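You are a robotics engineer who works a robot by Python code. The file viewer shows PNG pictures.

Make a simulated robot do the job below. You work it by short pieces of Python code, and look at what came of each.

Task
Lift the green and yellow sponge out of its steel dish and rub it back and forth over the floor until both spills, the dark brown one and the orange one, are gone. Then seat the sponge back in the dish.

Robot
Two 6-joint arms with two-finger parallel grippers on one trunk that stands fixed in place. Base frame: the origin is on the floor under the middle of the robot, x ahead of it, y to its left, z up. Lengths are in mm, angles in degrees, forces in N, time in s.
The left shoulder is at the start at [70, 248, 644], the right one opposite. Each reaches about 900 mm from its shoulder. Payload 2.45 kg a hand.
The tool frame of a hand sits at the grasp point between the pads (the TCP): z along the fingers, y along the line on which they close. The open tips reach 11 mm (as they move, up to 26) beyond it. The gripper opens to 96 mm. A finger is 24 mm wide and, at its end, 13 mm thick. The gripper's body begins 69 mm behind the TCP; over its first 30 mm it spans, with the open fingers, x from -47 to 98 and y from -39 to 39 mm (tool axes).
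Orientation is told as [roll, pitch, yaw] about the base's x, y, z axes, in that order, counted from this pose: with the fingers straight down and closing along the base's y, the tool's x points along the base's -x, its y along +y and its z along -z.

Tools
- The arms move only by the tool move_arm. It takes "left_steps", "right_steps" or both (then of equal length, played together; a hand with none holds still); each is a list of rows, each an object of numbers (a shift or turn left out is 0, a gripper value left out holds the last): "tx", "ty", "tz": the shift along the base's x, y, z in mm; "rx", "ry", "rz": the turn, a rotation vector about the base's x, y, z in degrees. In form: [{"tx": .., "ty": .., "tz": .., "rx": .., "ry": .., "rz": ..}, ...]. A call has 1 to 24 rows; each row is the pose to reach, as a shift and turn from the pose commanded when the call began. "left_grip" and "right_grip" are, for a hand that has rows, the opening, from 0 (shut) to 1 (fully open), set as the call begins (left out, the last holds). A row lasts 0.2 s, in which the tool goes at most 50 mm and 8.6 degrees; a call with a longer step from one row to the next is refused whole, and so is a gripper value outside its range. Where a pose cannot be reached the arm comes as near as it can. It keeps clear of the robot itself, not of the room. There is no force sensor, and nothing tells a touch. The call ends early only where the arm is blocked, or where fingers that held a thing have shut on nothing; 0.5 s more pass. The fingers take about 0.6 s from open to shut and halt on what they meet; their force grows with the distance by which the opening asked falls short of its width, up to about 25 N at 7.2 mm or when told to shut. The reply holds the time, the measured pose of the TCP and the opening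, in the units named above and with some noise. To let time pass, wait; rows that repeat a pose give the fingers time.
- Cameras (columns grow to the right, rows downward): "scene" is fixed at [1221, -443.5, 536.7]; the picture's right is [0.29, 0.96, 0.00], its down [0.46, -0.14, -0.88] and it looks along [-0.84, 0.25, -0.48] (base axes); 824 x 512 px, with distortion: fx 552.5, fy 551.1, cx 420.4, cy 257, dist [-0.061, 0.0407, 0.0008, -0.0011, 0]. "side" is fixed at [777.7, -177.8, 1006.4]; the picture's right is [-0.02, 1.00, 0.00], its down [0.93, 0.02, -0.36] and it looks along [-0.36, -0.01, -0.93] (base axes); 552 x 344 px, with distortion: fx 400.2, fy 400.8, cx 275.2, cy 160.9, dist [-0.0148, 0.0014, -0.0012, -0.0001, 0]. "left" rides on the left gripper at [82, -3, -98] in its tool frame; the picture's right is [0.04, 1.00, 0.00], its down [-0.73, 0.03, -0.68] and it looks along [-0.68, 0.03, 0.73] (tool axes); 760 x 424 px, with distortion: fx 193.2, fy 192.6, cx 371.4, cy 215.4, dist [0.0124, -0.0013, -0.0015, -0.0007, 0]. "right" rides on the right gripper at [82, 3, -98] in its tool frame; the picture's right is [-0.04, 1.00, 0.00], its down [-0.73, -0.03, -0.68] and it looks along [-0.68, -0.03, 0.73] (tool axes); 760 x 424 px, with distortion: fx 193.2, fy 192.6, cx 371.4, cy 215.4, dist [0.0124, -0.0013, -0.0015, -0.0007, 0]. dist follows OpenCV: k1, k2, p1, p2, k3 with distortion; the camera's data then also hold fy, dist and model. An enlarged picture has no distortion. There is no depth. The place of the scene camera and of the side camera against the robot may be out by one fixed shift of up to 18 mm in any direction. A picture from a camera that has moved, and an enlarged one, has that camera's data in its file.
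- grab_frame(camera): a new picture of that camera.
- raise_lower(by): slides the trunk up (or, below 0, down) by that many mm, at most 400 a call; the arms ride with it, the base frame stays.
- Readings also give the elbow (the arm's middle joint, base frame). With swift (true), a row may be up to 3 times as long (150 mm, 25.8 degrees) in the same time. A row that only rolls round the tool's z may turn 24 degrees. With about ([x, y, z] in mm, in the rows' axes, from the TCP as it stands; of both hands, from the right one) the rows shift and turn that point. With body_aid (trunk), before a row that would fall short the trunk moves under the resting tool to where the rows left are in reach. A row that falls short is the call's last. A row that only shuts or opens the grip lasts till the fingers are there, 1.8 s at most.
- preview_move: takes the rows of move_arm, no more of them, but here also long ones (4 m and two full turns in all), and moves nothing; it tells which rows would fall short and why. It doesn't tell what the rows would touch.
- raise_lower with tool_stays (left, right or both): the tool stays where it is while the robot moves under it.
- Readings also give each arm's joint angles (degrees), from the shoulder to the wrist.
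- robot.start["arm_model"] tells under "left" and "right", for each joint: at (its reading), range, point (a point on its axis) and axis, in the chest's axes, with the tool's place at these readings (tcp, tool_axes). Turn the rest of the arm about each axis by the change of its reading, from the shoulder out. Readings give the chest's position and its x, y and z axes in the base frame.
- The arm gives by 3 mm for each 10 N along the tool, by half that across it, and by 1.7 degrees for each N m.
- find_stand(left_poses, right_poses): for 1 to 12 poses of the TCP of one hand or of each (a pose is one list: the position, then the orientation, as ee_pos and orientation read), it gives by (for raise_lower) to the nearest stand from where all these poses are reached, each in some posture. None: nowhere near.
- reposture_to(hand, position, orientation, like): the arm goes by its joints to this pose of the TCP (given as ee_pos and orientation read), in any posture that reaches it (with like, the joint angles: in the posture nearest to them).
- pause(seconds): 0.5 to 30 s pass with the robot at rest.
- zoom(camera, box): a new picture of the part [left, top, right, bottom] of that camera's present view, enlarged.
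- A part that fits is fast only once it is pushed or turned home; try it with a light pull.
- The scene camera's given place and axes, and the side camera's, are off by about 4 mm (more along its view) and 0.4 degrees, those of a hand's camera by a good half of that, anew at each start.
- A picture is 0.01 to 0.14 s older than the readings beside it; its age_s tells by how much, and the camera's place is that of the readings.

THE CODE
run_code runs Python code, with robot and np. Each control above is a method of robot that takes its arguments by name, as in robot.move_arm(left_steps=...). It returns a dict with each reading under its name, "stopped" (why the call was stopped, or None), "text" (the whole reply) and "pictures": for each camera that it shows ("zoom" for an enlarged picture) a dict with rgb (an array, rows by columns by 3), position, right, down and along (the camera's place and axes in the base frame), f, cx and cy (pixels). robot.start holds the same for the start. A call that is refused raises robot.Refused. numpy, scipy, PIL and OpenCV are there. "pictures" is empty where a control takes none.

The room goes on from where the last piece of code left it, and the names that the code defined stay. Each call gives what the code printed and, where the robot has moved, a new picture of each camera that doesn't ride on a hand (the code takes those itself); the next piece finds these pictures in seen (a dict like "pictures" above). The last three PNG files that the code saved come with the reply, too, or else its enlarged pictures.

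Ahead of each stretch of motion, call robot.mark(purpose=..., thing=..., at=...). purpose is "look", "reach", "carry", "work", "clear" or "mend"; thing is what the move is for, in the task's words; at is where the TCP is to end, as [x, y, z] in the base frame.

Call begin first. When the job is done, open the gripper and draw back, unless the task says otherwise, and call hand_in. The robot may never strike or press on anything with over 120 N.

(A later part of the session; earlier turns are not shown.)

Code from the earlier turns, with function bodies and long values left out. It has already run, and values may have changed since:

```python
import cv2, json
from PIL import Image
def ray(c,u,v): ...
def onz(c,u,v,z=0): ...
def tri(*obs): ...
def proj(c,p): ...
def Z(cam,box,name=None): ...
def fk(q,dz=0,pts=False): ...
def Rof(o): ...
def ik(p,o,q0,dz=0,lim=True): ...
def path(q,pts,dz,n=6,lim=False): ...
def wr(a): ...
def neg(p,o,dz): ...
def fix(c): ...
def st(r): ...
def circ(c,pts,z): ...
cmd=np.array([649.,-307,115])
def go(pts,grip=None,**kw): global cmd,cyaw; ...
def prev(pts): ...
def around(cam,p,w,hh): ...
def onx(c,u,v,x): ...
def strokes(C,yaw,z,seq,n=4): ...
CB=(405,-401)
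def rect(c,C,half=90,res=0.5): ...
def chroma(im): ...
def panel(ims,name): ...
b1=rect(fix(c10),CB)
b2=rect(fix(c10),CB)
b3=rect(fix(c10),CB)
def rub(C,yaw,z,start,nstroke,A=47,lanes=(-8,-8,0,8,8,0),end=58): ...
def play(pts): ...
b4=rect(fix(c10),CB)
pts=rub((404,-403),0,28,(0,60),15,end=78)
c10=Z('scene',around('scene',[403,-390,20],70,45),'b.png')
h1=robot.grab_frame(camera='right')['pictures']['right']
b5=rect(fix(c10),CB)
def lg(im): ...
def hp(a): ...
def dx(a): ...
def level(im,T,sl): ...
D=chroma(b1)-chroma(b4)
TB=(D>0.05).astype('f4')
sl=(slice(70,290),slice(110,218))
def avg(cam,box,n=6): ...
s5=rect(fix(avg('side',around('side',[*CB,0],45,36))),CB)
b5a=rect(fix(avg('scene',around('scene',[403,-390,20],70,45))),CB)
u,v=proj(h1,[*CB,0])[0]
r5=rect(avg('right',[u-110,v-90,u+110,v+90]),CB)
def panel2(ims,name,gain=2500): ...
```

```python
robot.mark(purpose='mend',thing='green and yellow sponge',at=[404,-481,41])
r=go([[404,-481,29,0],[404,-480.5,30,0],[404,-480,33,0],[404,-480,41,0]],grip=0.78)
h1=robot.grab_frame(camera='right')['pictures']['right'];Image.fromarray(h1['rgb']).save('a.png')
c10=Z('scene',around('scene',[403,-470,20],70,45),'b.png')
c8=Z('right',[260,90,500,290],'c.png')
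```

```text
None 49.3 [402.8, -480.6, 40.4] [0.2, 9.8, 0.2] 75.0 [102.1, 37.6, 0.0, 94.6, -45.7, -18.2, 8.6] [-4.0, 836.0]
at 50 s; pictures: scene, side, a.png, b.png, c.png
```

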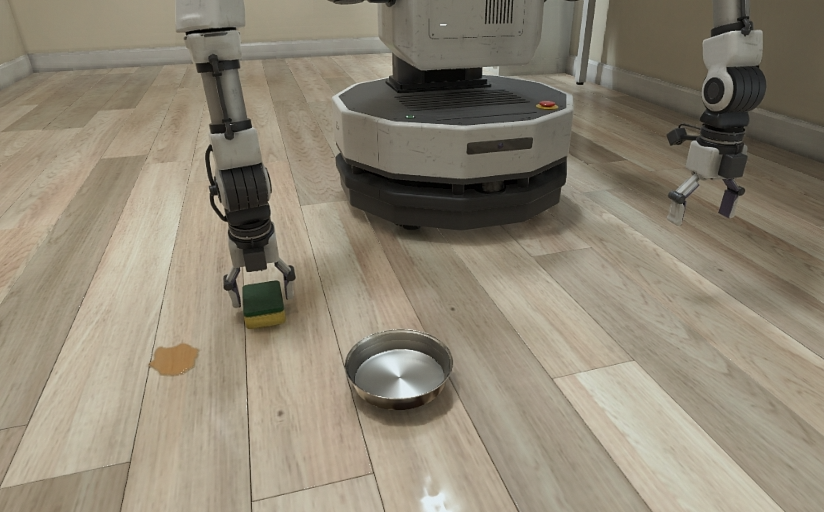

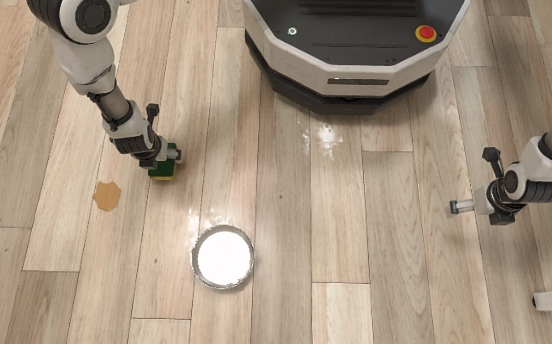

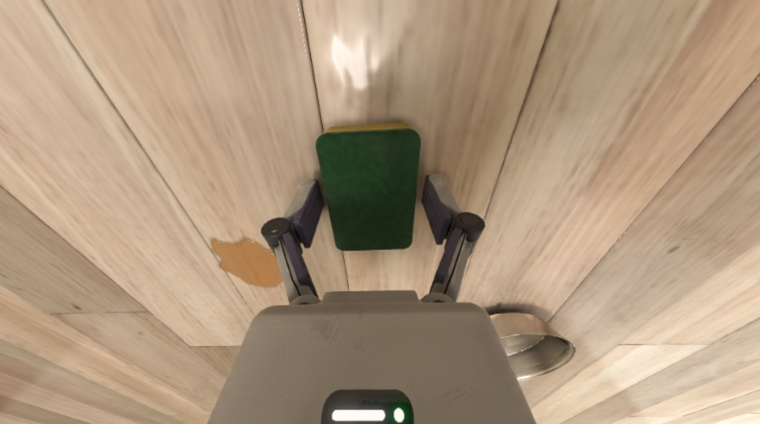

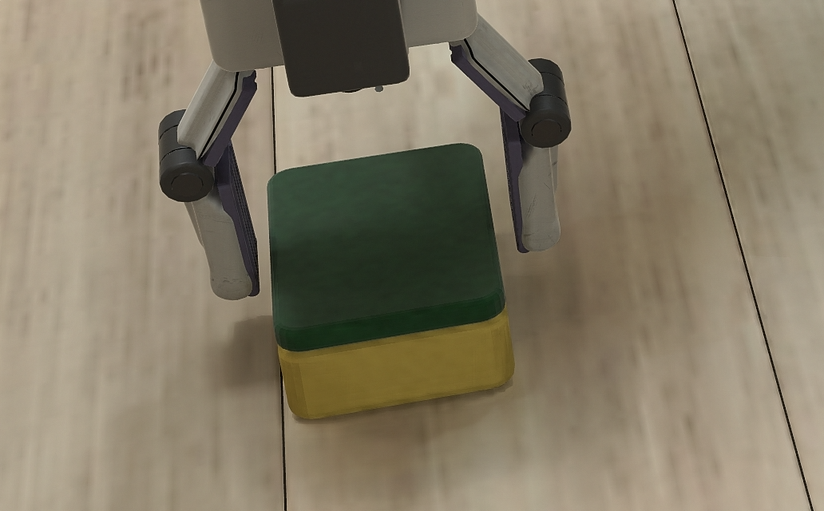

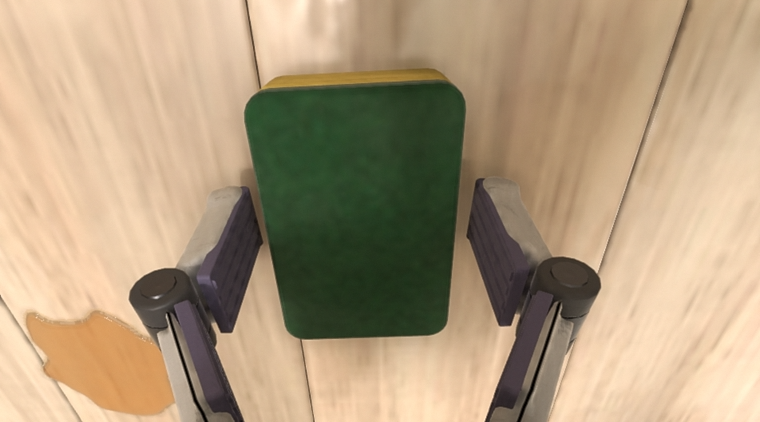

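```python
for z in (36,39,42):
    X=np.array([onz(c8,*p,z) for p in [(240,92),(467,81),(446,335),(288,339)]]);print(z,X.mean(0),X[2,0]-X[1,0],X[1,1]-X[0,1])
print(onz(c8,355,71,0),onz(fix(c10),405,404,0))
r=go([[404,-480,41,0]],grip=0.0)
h1=robot.grab_frame(camera='right')['pictures']['right'];Image.fromarray(h1['rgb']).save('a.png')
c10=Z('scene',around('scene',[403,-470,20],70,45),'b.png')
```

```text
36 [ 402.2 -481.5   36. ] 88.29644982006704 59.120491964080884
39 [ 400.5 -481.4   39. ] 85.97285903532838 57.564689543973486
42 [ 398.8 -481.3   42. ] 83.64926825058978 56.00888712386609
[ 359.4 -482.     0. ] [ 451.9 -477.6    0. ]
None 51.6 [404.7, -480.4, 45.6] [-0.3, 9.9, 0.2] 18.1 [102.6, 37.4, 0.0, 94.8, -46.8, -18.9, 9.8] [-4.0, 836.0]
at 52 s; pictures: scene, side, a.png, b.png
```

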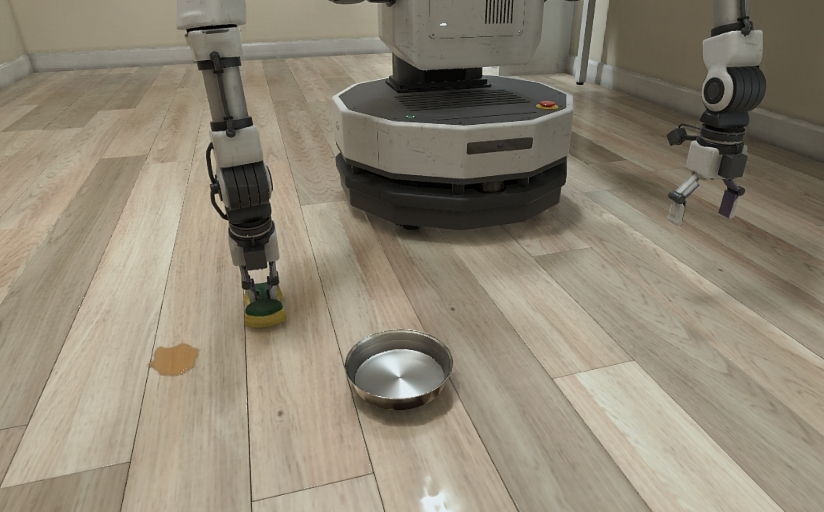

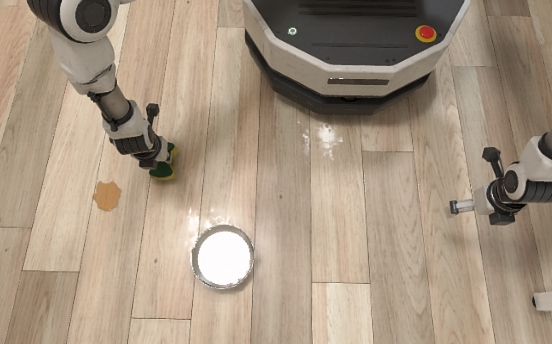

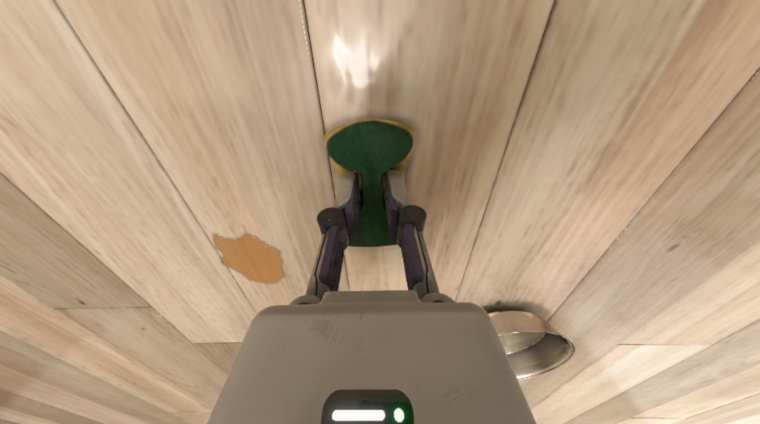

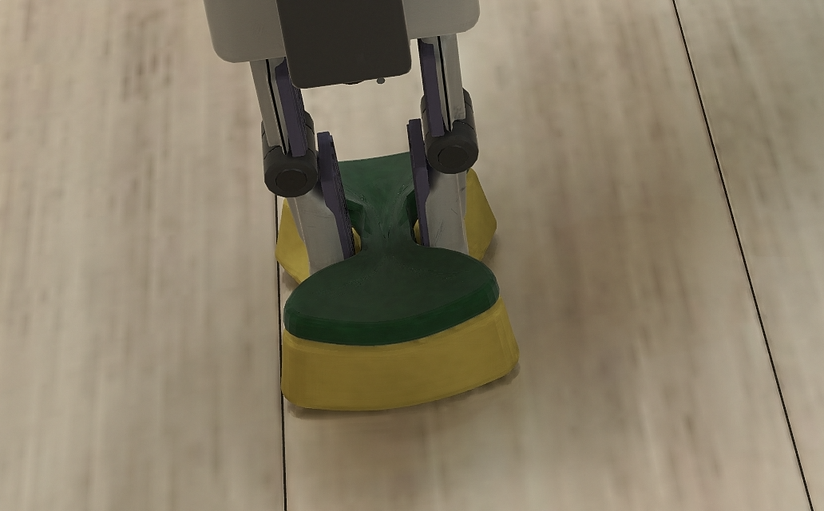

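```python
pts=strokes((404,-403),0,41,[(0,-77),(0,45),(0,-45),(0,45),(0,-77)])
robot.mark(purpose='work',thing='dark brown spill',at=[float(x) for x in pts[-1][:3]])
r=play(pts)
c10=Z('scene',around('scene',[403,-420,20],70,45),'b.png')
h1=robot.grab_frame(camera='right')['pictures']['right'];Image.fromarray(h1['rgb']).save('a.png')
b6=rect(fix(avg('scene',around('scene',[403,-390,20],70,45))),CB)
s6=rect(fix(avg('side',around('side',[*CB,0],45,36))),CB)
panel2([b5a,b6,s6],'c.png');print(level(b5a,TB,sl),level(b6,TB,sl))
```

```text
None 55.5 [403.8, -480.0, 44.8] [0.4, 9.7, 0.2] 0.0 [102.8, 37.8, 0.0, 95.1, -45.9, -18.6, 8.6] [-4.0, 836.0]
[0.0201, -0.009, -0.0168, -0.0291] [-0.0005, -0.0002, -0.0009, 0.0003]
at 56 s; pictures: scene, side, b.png, a.png, c.png
```

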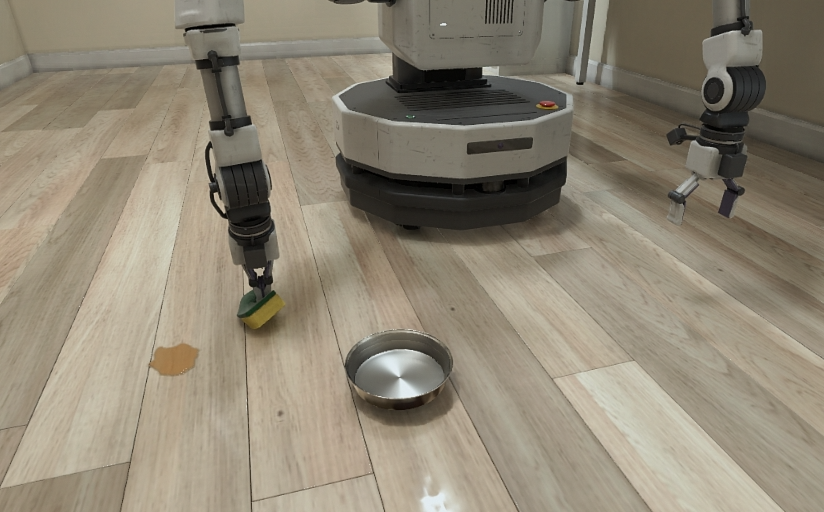

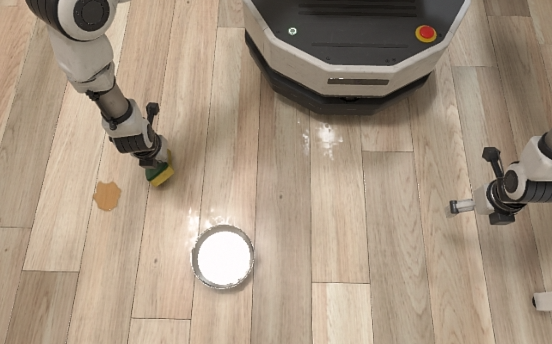

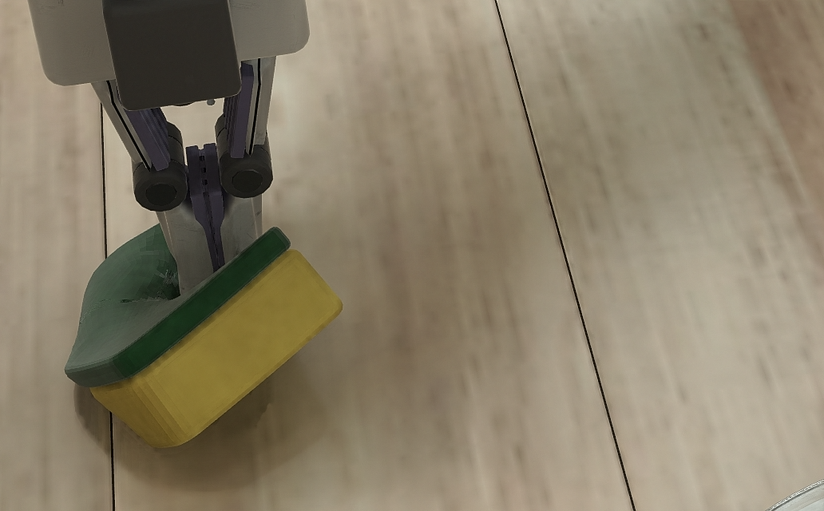

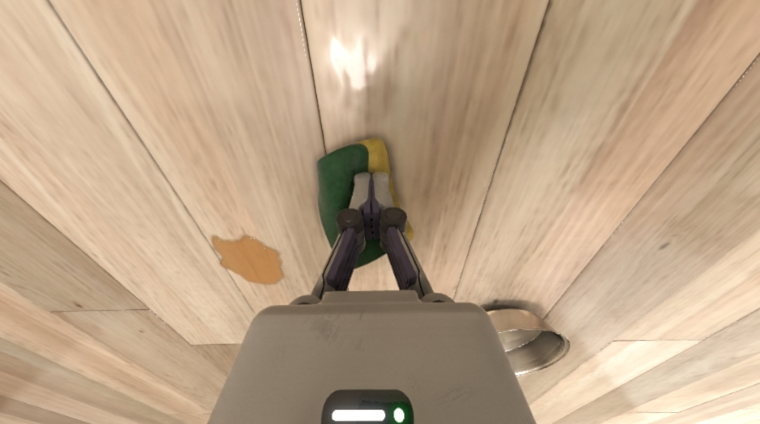

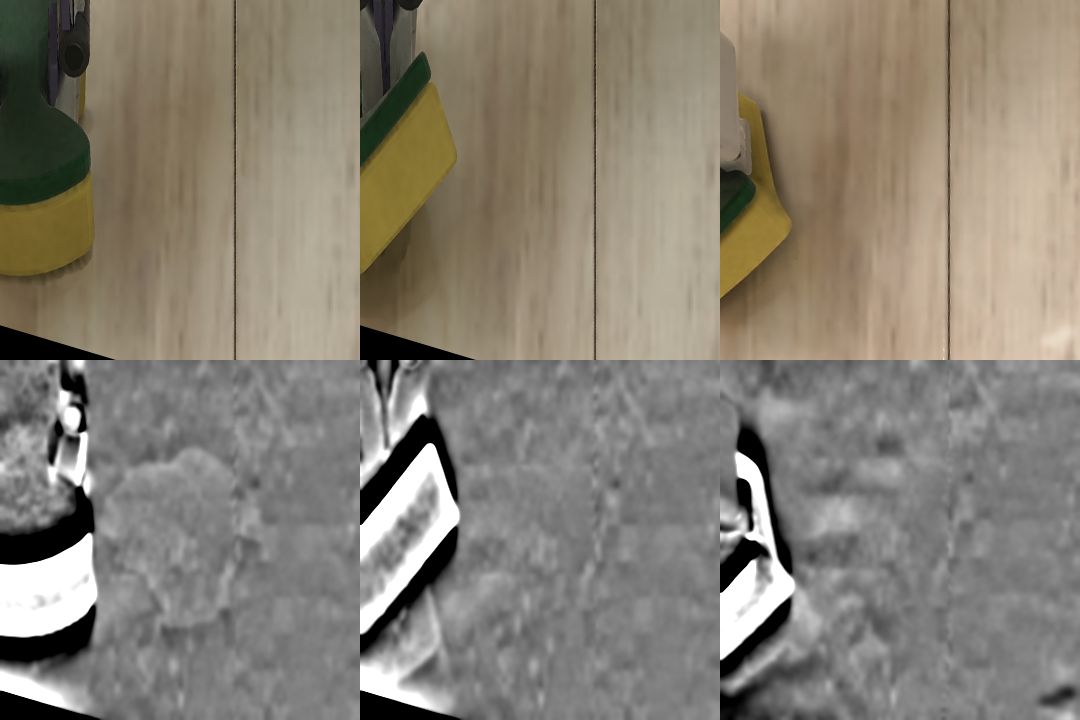

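```python
robot.mark(purpose='mend',thing='green and yellow sponge',at=[404,-480,72])
r=go([[404,-479,48,0],[404,-478,56,0],[404,-478,68,0]])
r=go([[404,-479,70,0],[404,-480,72,0]],grip=0.92)
h1=robot.grab_frame(camera='right')['pictures']['right'];Image.fromarray(h1['rgb']).save('a.png')
c10=Z('scene',around('scene',[403,-470,20],70,45),'b.png')
c8=Z('right',[260,70,500,270],'c.png')
```

```text
None 56.6 [402.8, -478.3, 70.1] [0.3, 9.7, 0.1] 0.0 [107.5, 39.7, 0.0, 98.4, -52.9, -21.2, 14.4] [-4.0, 836.0]
None 57.6 [403.7, -480.6, 71.9] [0.0, 10.3, 0.0] 88.0 [107.9, 40.0, 0.0, 98.4, -53.2, -22.1, 14.6] [-4.0, 836.0]
at 58 s; pictures: scene, side, a.png, b.png, c.png
```

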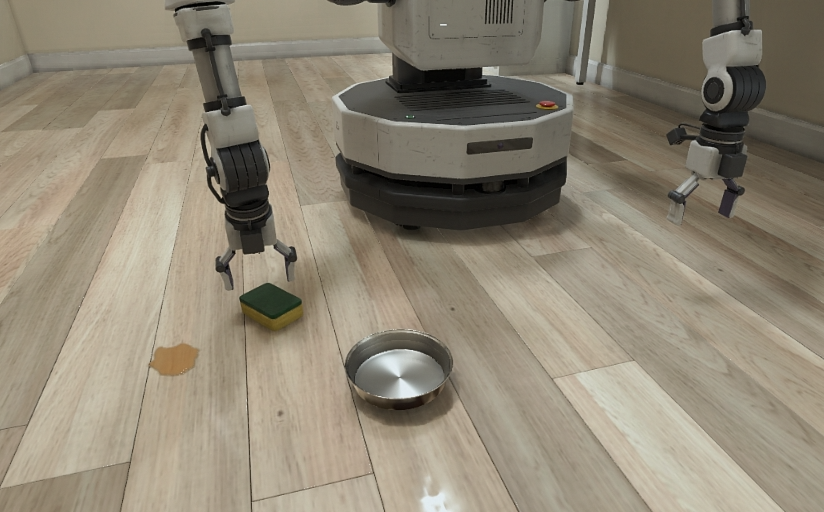

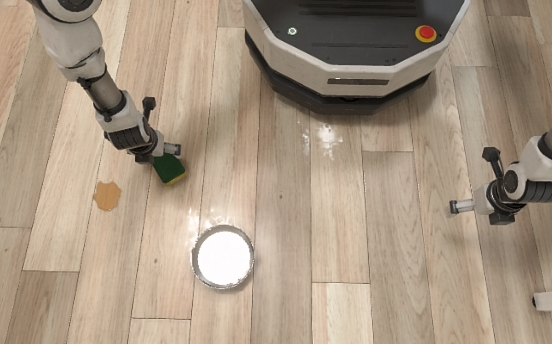

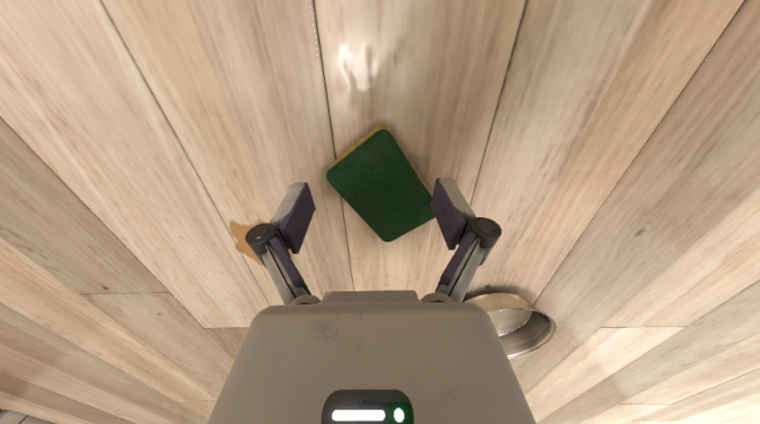

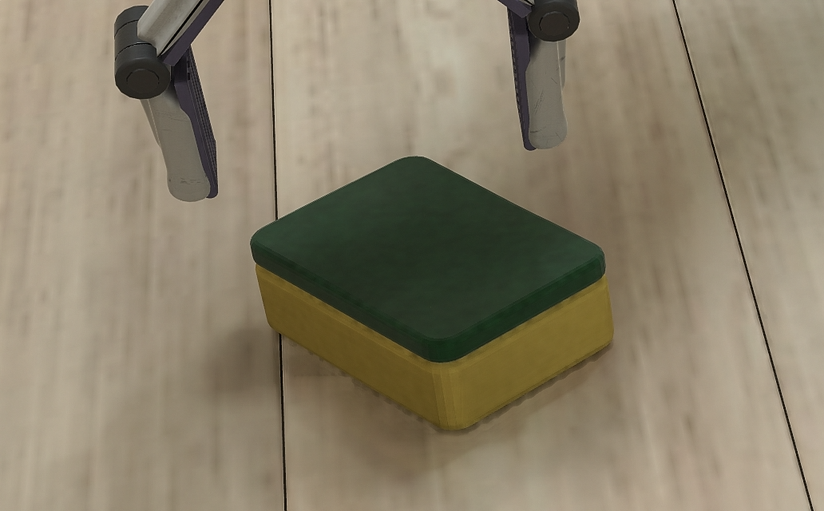

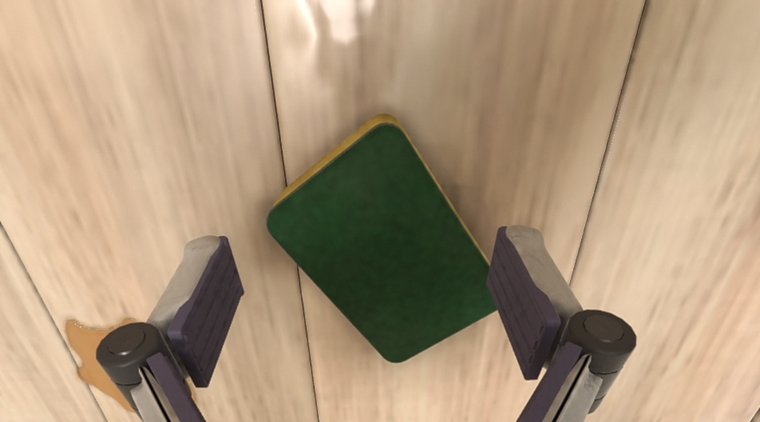

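```python
for a,b in [((391,117),(414,151)),((261,219),(244,238)),((393,367),(440,344))]:
    print(tri((c8,*a),(fix(c10),*b)))
for z in (30,32):
    X=np.array([onz(c8,*p,z) for p in [(391,117),(261,219),(393,367)]]);d=X[2]-X[1];print(z,(X[0]+X[2])/2,np.linalg.norm(X[0]-X[1]),np.linalg.norm(d),np.degrees(np.arctan2(d[1],d[0])))
    X=np.array([onz(fix(c10),*p,z) for p in [(414,151),(244,238),(440,344),(611,249)]]);d=X[2]-X[1];print(z,X.mean(0),np.linalg.norm(X[0]-X[1]),np.linalg.norm(d),np.degrees(np.arctan2(d[1],d[0])))
d1=Z('scene',[330,315,470,425],'a.png');d2=Z('side',[178,215,270,300],'b.png')
b7=rect(fix(avg('scene',around('scene',[403,-390,20],70,45))),CB);print(level(b7,TB,sl))
CO=(497,-617)
o0=rect(fix(avg('scene',around('scene',[*CO,10],80,52))),CO)
panel2([b7,o0],'c.png')
```

```text
(array([ 360.2, -467.9,   29.7]), [1.4, 1.4])
(array([ 394.9, -518.7,   29.2]), [1.5, 1.5])
(array([ 471.2, -466.9,   31. ]), [1.8, 1.8])
30 [ 416.2 -469.    30. ] 61.198384698647146 92.91443945628609 33.55043946472395
30 [ 415.2 -465.8   30. ] 62.36006020724319 89.12715132646167 35.62206723537758
32 [ 415.2 -469.1   32. ] 60.39314279471761 91.69188104238764 33.55043946472397
32 [ 418.5 -465.7   32. ] 62.10759032786178 88.76631265712376 35.62206723537765
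[0.0286, 0.0296, 0.0179, 0.001]
at 58 s; pictures: a.png, b.png, c.png
```

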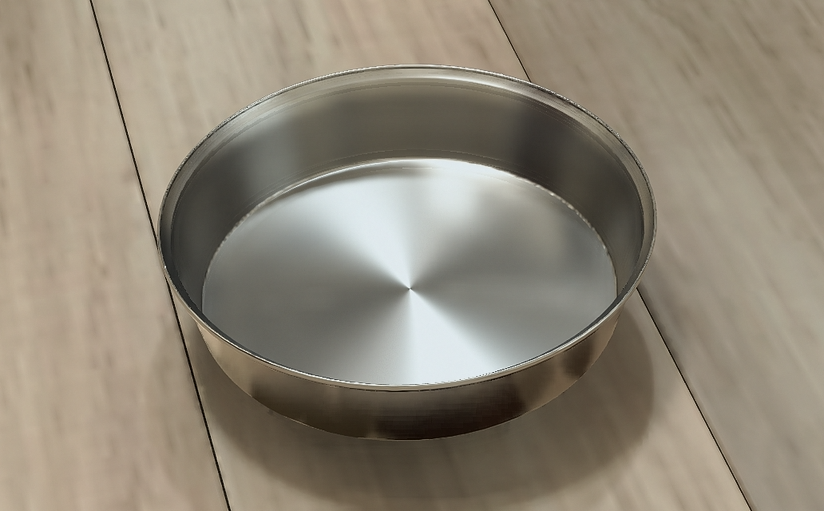

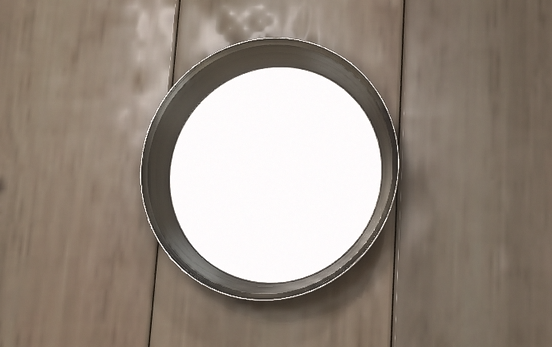

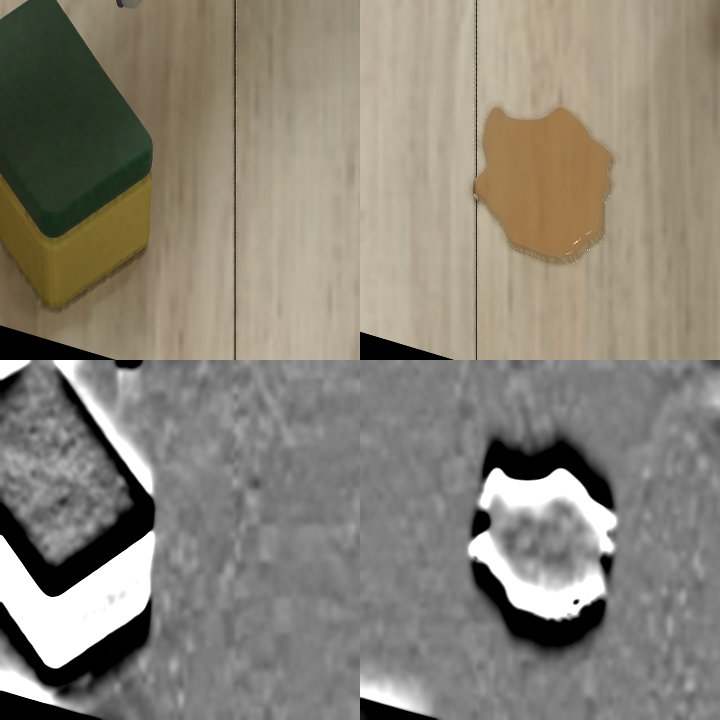

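```python
print(tri((fix(d1),410,289),(fix(d2),276,175.5)))
pts=[[408,-476,69,8.5],[412,-472,65,17],[415.5,-469,60,25.5],[418,-467,53,34],[419,-466.5,41,34],[419,-466.5,32.5,34]]
prev(pts)
robot.mark(purpose='mend',thing='green and yellow sponge',at=[419,-466.5,32.5])
r=go(pts)
if not r['stopped'] and r['right_ee_pos'][2]<34.5:
    r=go([pts[-1]],grip=0.0)
h1=robot.grab_frame(camera='right')['pictures']['right'];Image.fromarray(h1['rgb']).save('a.png')
c10=Z('scene',around('scene',[403,-470,20],70,45),'b.png')
```

```text
(array([ 650.2, -307.2,   15.7]), [0.3, 0.3])
every row is in reach
None 59.2 [418.1, -466.4, 31.5] [0.0, 10.1, 34.1] 88.0 [100.2, 31.8, 0.0, 95.4, -63.5, -16.1, -2.1] [-4.0, 836.0]
None 61.0 [419.3, -467.3, 34.5] [0.1, 10.2, 34.1] 26.0 [100.7, 31.7, 0.0, 95.6, -62.7, -16.5, -2.9] [-4.0, 836.0]
at 61 s; pictures: scene, side, a.png, b.png
```

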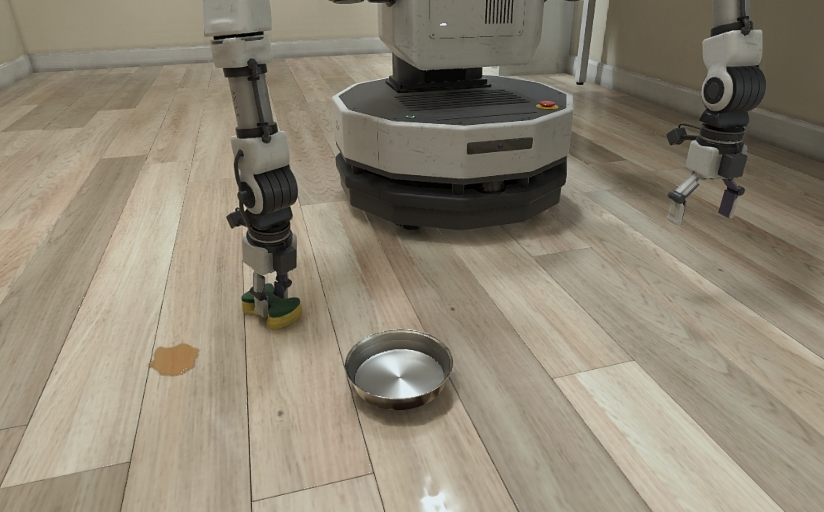

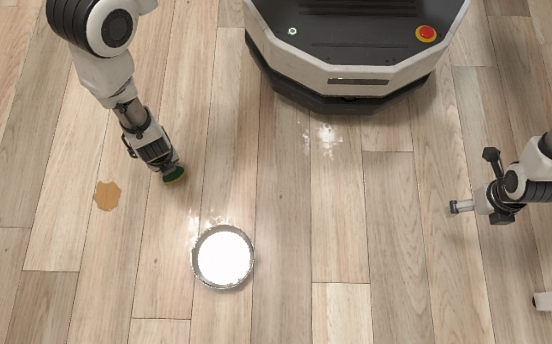

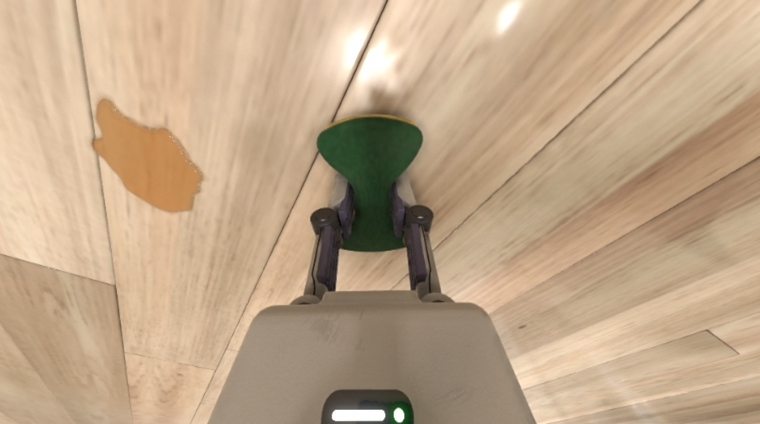

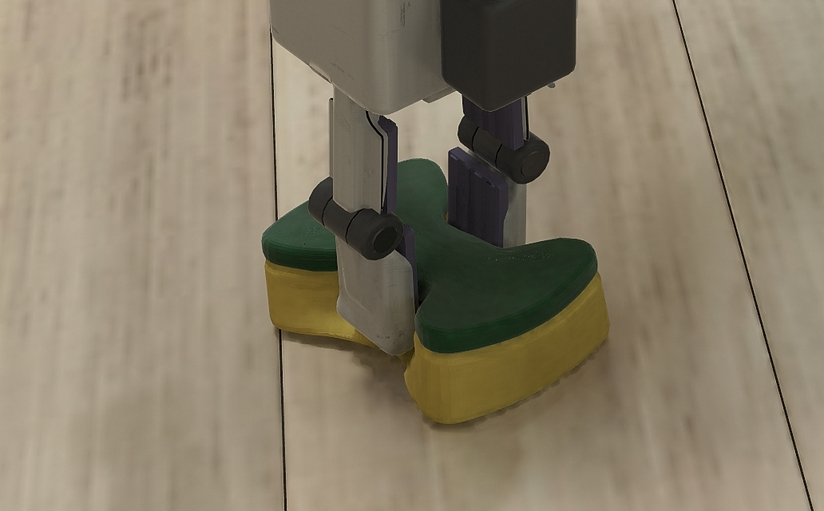

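```python
CT=np.array([499.5,-614]);YO=34
u_=np.array([np.cos(np.radians(YO)),np.sin(np.radians(YO))]);v_=np.array([-u_[1],u_[0]])
S=CT-30*u_+36*v_
car=[[419,-467,46,YO],[424,-484,58,YO],[437,-530,60,YO],[450,-578,57,YO],[*S,47,YO],[*S,32.5,YO]]
seq=[(-30,36),(32,28),(-32,14),(32,0),(-32,-14),(32,-28),(-32,-28),(32,-14),(-32,0),(32,14),(-32,28),(32,32)]
pts=strokes(CT,YO,32.5,seq,3)
E=CT+10*u_+90*v_
prev(car+pts[:18])
robot.mark(purpose='carry',thing='green and yellow sponge',at=[*map(float,S),32.5])
r=go(car)
if not r['stopped'] and r['right_gripper_width']>15:
    robot.mark(purpose='work',thing='orange spill',at=[float(x) for x in pts[-1][:3]])
    r=go(pts[:18])
h1=robot.grab_frame(camera='right')['pictures']['right'];Image.fromarray(h1['rgb']).save('a.png')
c10=Z('scene',around('scene',[*CO,10],80,52),'b.png')
```

```text
every row is in reach
None 62.7 [454.6, -600.6, 38.6] [0.1, 9.8, 33.9] 21.8 [95.2, 40.7, 0.0, 70.1, -26.6, -29.2, -50.5] [-4.0, 836.0]
None 66.7 [490.9, -655.2, 36.3] [-0.2, 9.6, 34.1] 21.8 [85.6, 39.7, 0.0, 47.9, -9.4, -41.5, -66.5] [-4.0, 836.0]
at 67 s; pictures: scene, side, a.png, b.png
```

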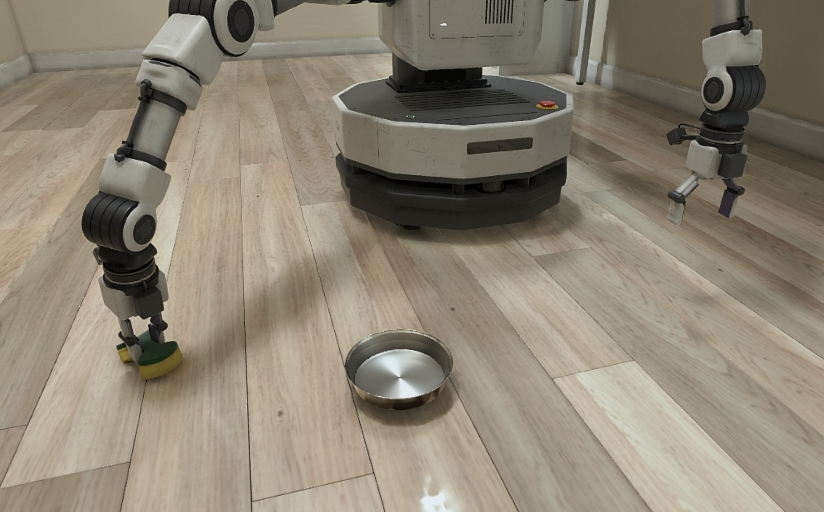

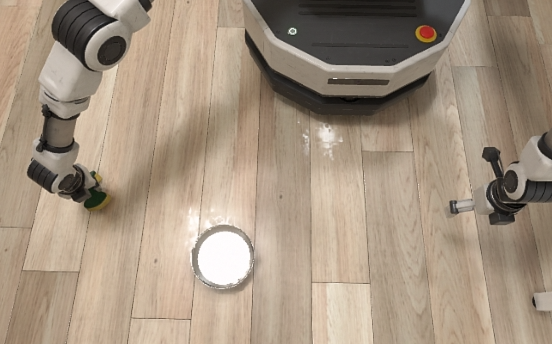

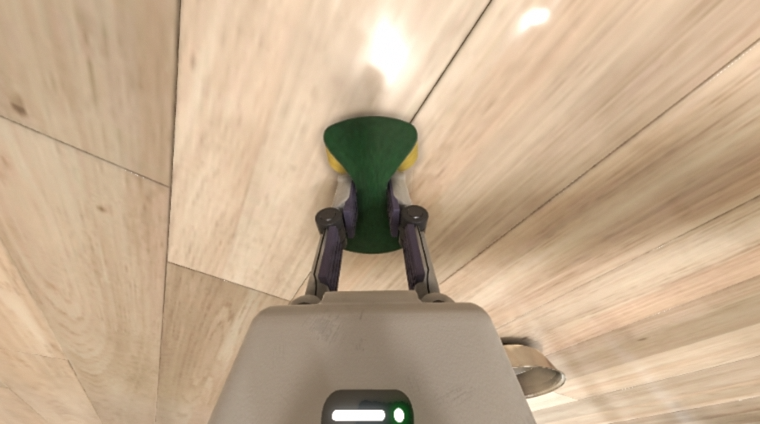

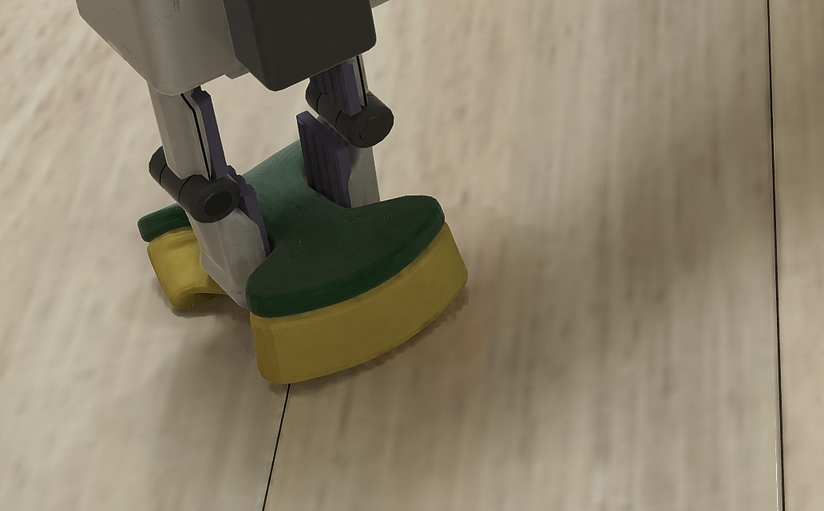

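```python
o1=rect(fix(avg('scene',around('scene',[*CO,10],80,52))),CO)
r=go([[p[0],p[1],33,p[3]] for p in pts[18:]])
if not r['stopped'] and r['right_gripper_width']>15:
    e=cmd.copy()
    robot.mark(purpose='carry',thing='green and yellow sponge',at=[652,-306.5,54])
    r=go([[e[0],e[1]+1,47,34],[e[0]+6,e[1]+16,70,32],[e[0]+20,e[1]+48,92,27]])
h1=robot.grab_frame(camera='right')['pictures']['right'];Image.fromarray(h1['rgb']).save('a.png')
c10=Z('scene',around('scene',[510,-570,35],100,65),'b.png')
o2=rect(fix(avg('scene',around('scene',[*CO,10],80,52))),CO)
b8=rect(fix(avg('scene',around('scene',[403,-390,20],70,45))),CB);print('brown',level(b8,TB,(slice(70,290),slice(90,280))))
k=chroma(o0);TO=(k>np.median(k)+0.2).astype('f4');so=(slice(80,290),slice(100,270))
print('orange',level(o0,TO,so),level(o2,TO,so))
panel2([o1,o2,b8],'c.png')
```

```text
None 70.3 [506.4, -572.5, 37.6] [0.0, 10.7, 34.1] 21.8 [91.6, 33.2, 0.0, 61.9, -18.8, -34.9, -51.4] [-4.0, 836.0]
None 71.5 [526.6, -521.7, 92.1] [0.2, 10.2, 27.1] 20.5 [101.8, 30.6, 0.0, 71.5, -24.4, -36.9, -36.1] [-4.0, 836.0]
brown [0.0015, 0.0005, -0.0005, -0.001]
orange [0.2824, -0.0954, -0.2068, -0.3778] [0.0013, -0.0039, -0.0048, -0.0052]
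at 71 s; pictures: scene, side, a.png, b.png, c.png
```

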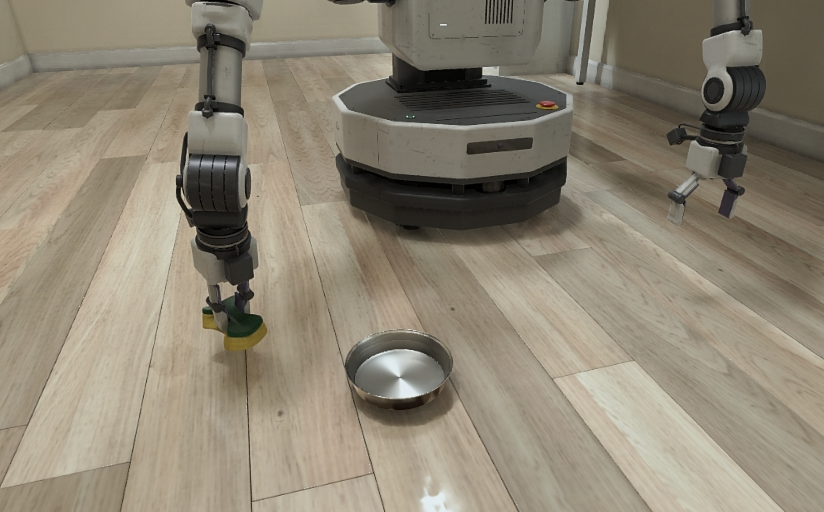

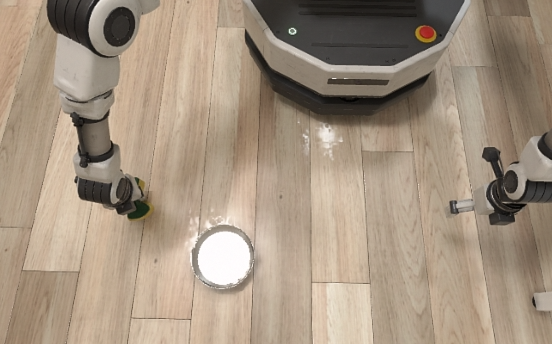

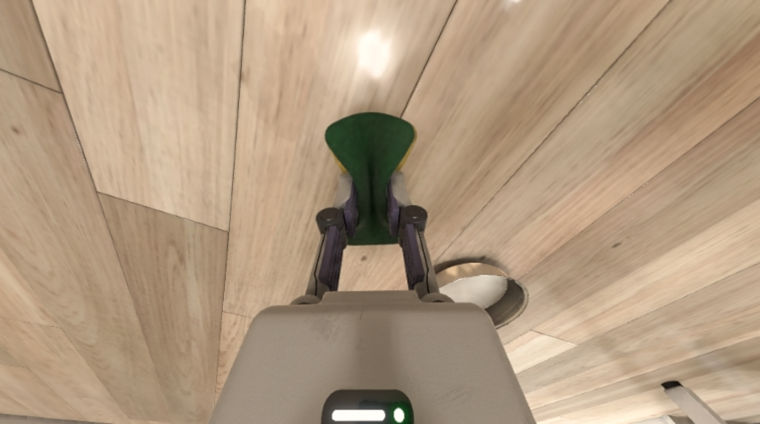

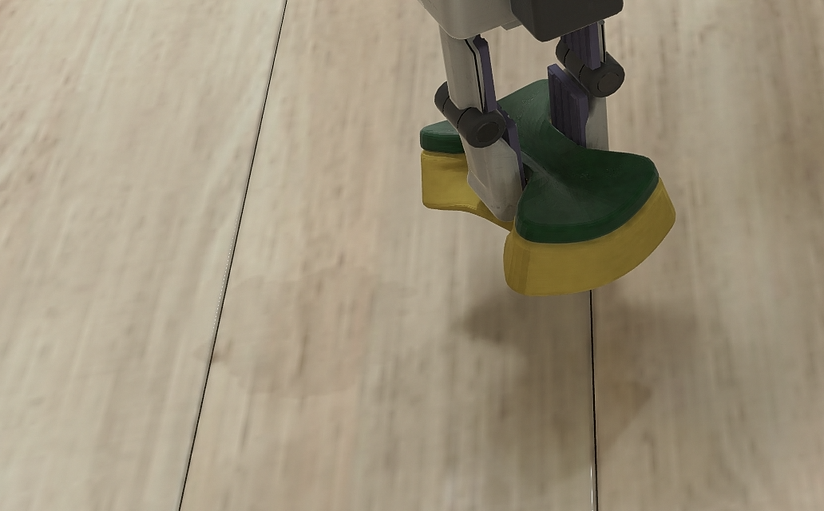

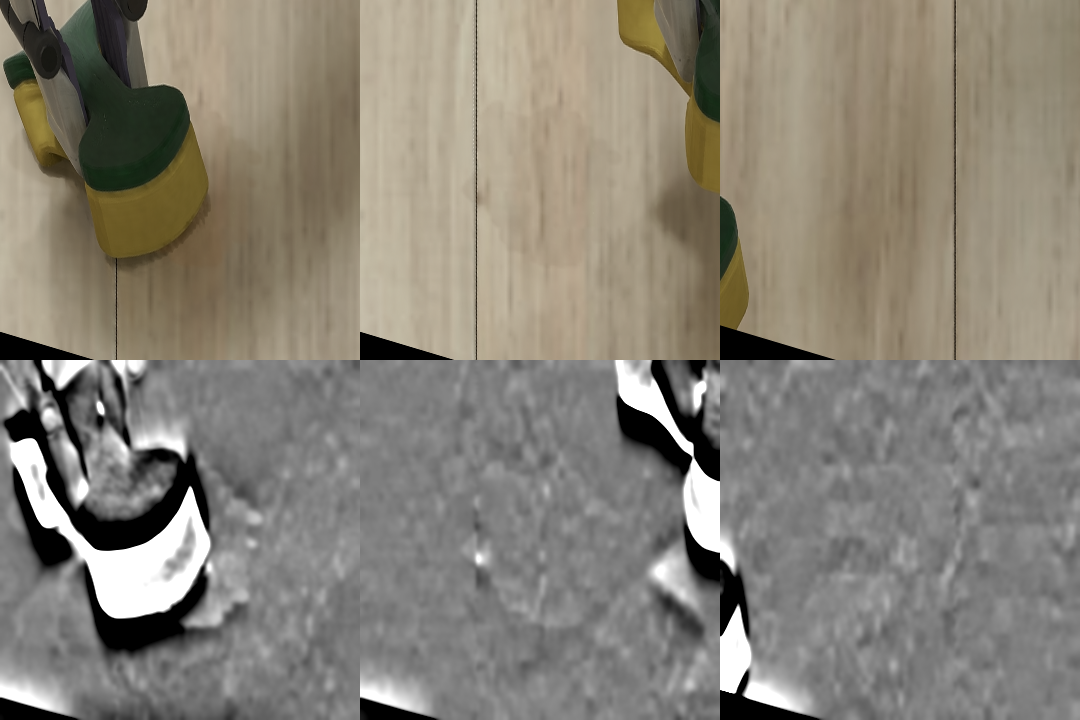

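```python
o3=rect(fix(avg('scene',around('scene',[*CO,0],70,44),12)),CO)
u,v=proj(h1,[*CO,0])[0]
o3h=rect(avg('right',[u-110,v-100,u+110,v+100],12),CO)
def panel3(ims,name):
    rows=[np.hstack(ims).astype('u1')]
    for f,g in ((chroma,5000),(lambda im:np.log(cv2.GaussianBlur(im.astype('f4'),(0,0),1.5).sum(2)+1),2000)):
        bot=[]
        for im in ims:
            k=f(im);k=k-cv2.GaussianBlur(k,(1,0),sigmaX=0.1,sigmaY=25);bot.append(np.repeat(np.clip(128+k*g,0,255).astype('u1')[...,None],3,2))
        rows.append(np.hstack(bot))
    Image.fromarray(np.vstack(rows)).save(name)
panel3([o3,o3h,b8],'c.png')
```

```text
Traceback (most recent call last):
  File "code28", line 4, in <module>
    o3h=rect(avg('right',[u-110,v-100,u+110,v+100],12),CO)
             ~~~^^^^^^^^^^^^^^^^^^^^^^^^^^^^^^^^^^^^^^
  File "code19", line 14, in avg
    cs=[Z(cam,box) for _ in range(n)];c=dict(cs[0]);c['rgb']=np.mean([x['rgb'] for x in cs],0).astype('f4');return c
        ~^^^^^^^^^
  File "code2", line 24, in Z
    c=robot.zoom(camera=cam,box=[int(round(b)) for b in box])['pictures']['zoom']
      ~~~~~~~~~~^^^^^^^^^^^^^^^^^^^^^^^^^^^^^^^^^^^^^^^^^^^^^
Refused: -14 is not a number from 0 to 424
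at 71 s; pictures: 185_zoom.png, 186_zoom.png, 187_zoom.png
```

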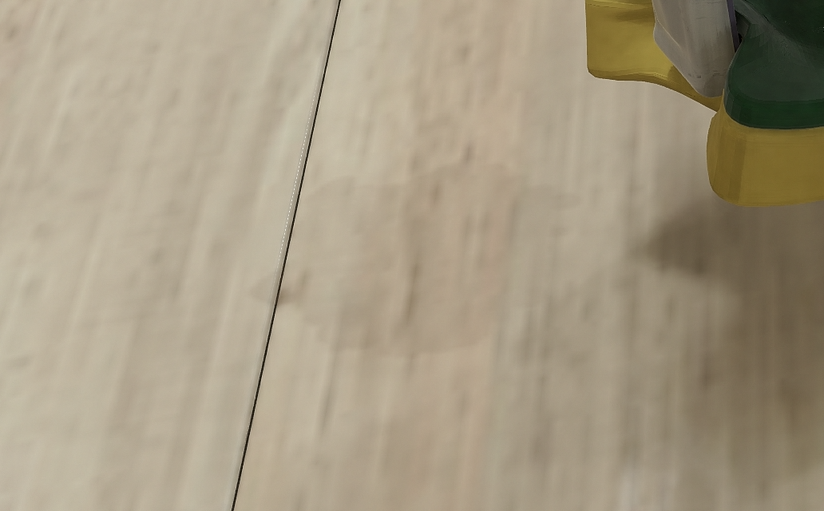

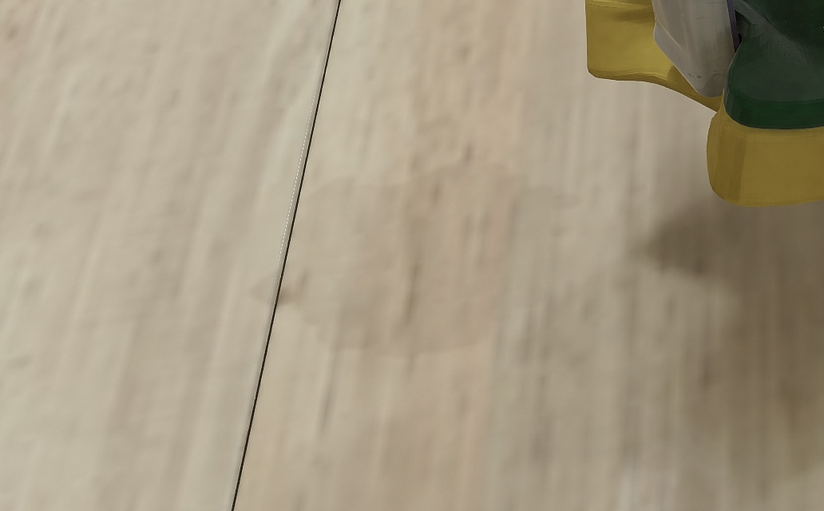

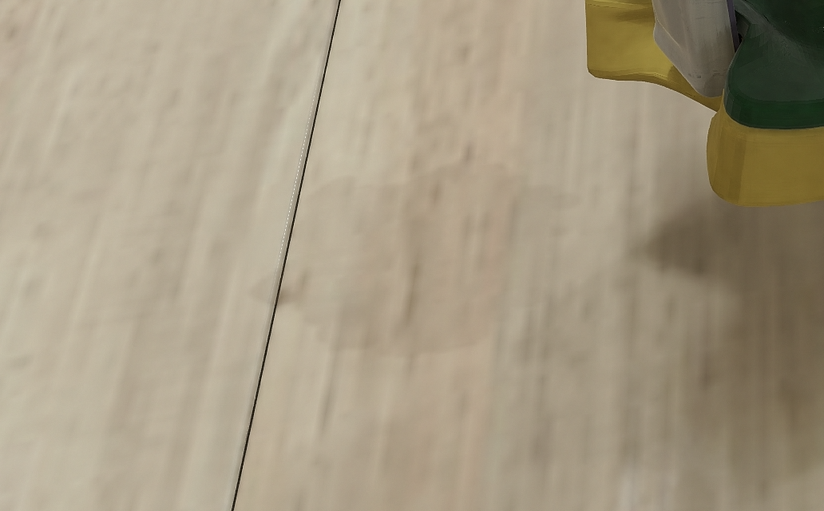

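```python
o3h=rect(avg('right',[u-110,0,u+110,v+100],12),CO)
def panel3(ims,name):
    rows=[np.hstack(ims).astype('u1')]
    for f,g in ((chroma,5000),(lambda im:np.log(cv2.GaussianBlur(im.astype('f4'),(0,0),1.5).sum(2)+1),2000)):
        bot=[]
        for im in ims:
            k=f(im);k=k-cv2.GaussianBlur(k,(1,0),sigmaX=0.1,sigmaY=25);bot.append(np.repeat(np.clip(128+k*g,0,255).astype('u1')[...,None],3,2))
        rows.append(np.hstack(bot))
    Image.fromarray(np.vstack(rows)).save(name)
panel3([o3,o3h,b8],'c.png')
```

```text
at 71 s; pictures: c.png
```

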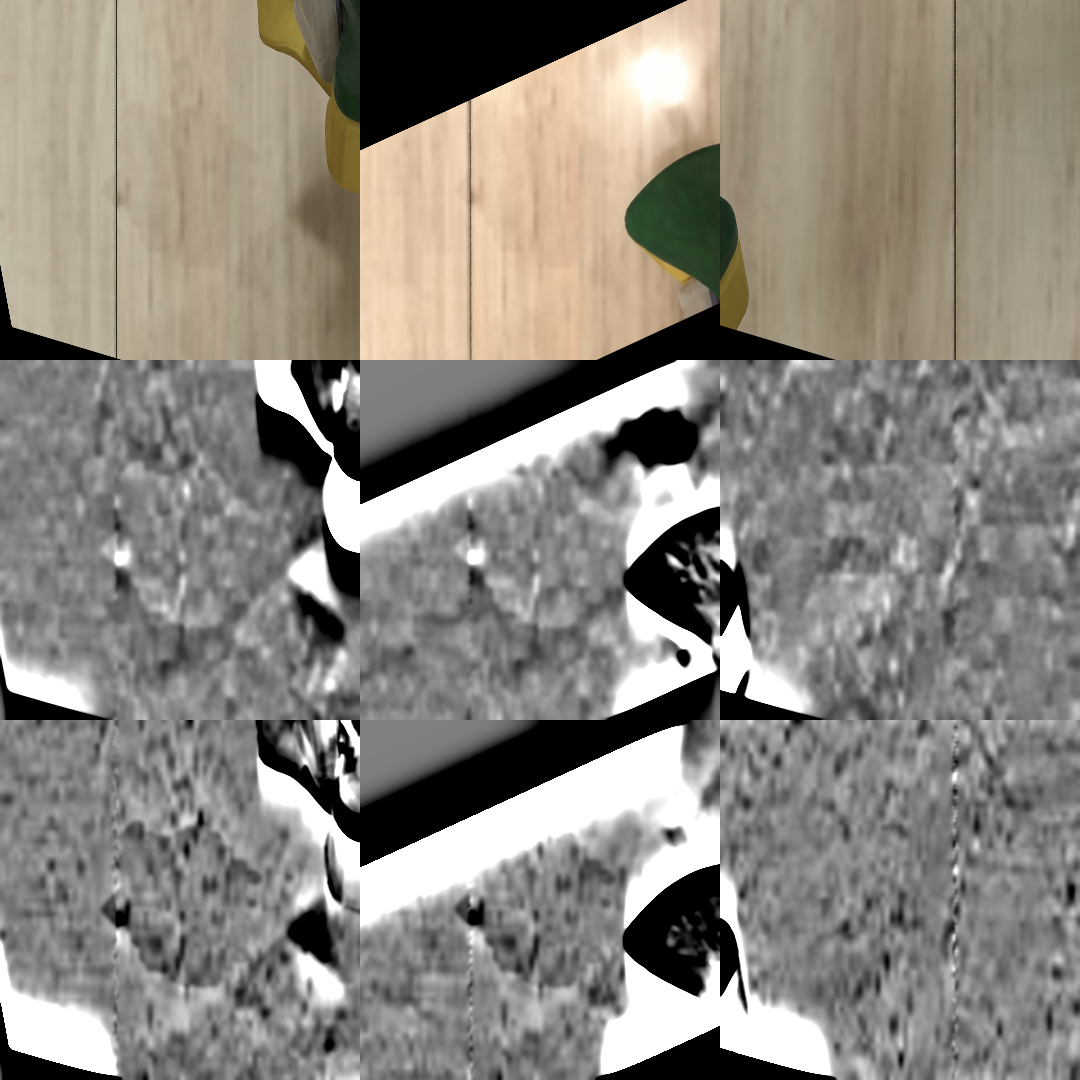

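```python
S=CT+32*u_+10*v_
car=[[524,-552,78,31],[522,-578,60,34],[*S,46,YO],[*S,34,YO]]
seq=[(32,10),(-32,-4),(32,-18),(-32,-34),(32,-34),(-32,-30),(32,-20),(-32,-10),(32,0),(-32,12),(32,22),(-32,30),(32,32)]
pts=car+strokes(CT,YO,34,seq,3)
prev(pts[:22])
robot.mark(purpose='work',thing='orange spill',at=[float(x) for x in pts[-1][:3]])
r=go(pts[:22])
if not r['stopped'] and r['right_gripper_width']>17: r=go(pts[22:])
if not r['stopped'] and r['right_gripper_width']>17:
    e=cmd.copy()
    robot.mark(purpose='carry',thing='green and yellow sponge',at=[652,-306.5,56])
    r=go([[e[0],e[1]+1,47,34],[e[0]+6,e[1]+16,70,32],[e[0]+20,e[1]+48,92,27]])
h1=robot.grab_frame(camera='right')['pictures']['right'];Image.fromarray(h1['rgb']).save('a.png')
c10=Z('scene',around('scene',[510,-570,35],100,65),'b.png')
o4=rect(fix(avg('scene',around('scene',[*CO,0],70,44),12)),CO)
panel3([o3,o4],'c.png')
```

```text
every row is in reach
None 76.3 [535.4, -616.1, 37.5] [-0.2, 10.8, 33.9] 21.1 [82.8, 33.1, 0.0, 41.1, -8.1, -47.1, -61.3] [-4.0, 836.0]
None 80.3 [506.7, -571.1, 37.1] [-0.1, 10.9, 34.0] 21.6 [91.7, 33.2, 0.0, 61.8, -18.9, -35.2, -51.2] [-4.0, 836.0]
None 81.9 [527.6, -522.3, 91.9] [0.0, 9.9, 26.9] 20.4 [101.9, 30.8, 0.0, 71.7, -24.5, -36.3, -36.1] [-4.0, 836.0]
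at 82 s; pictures: scene, side, a.png, b.png, c.png
```

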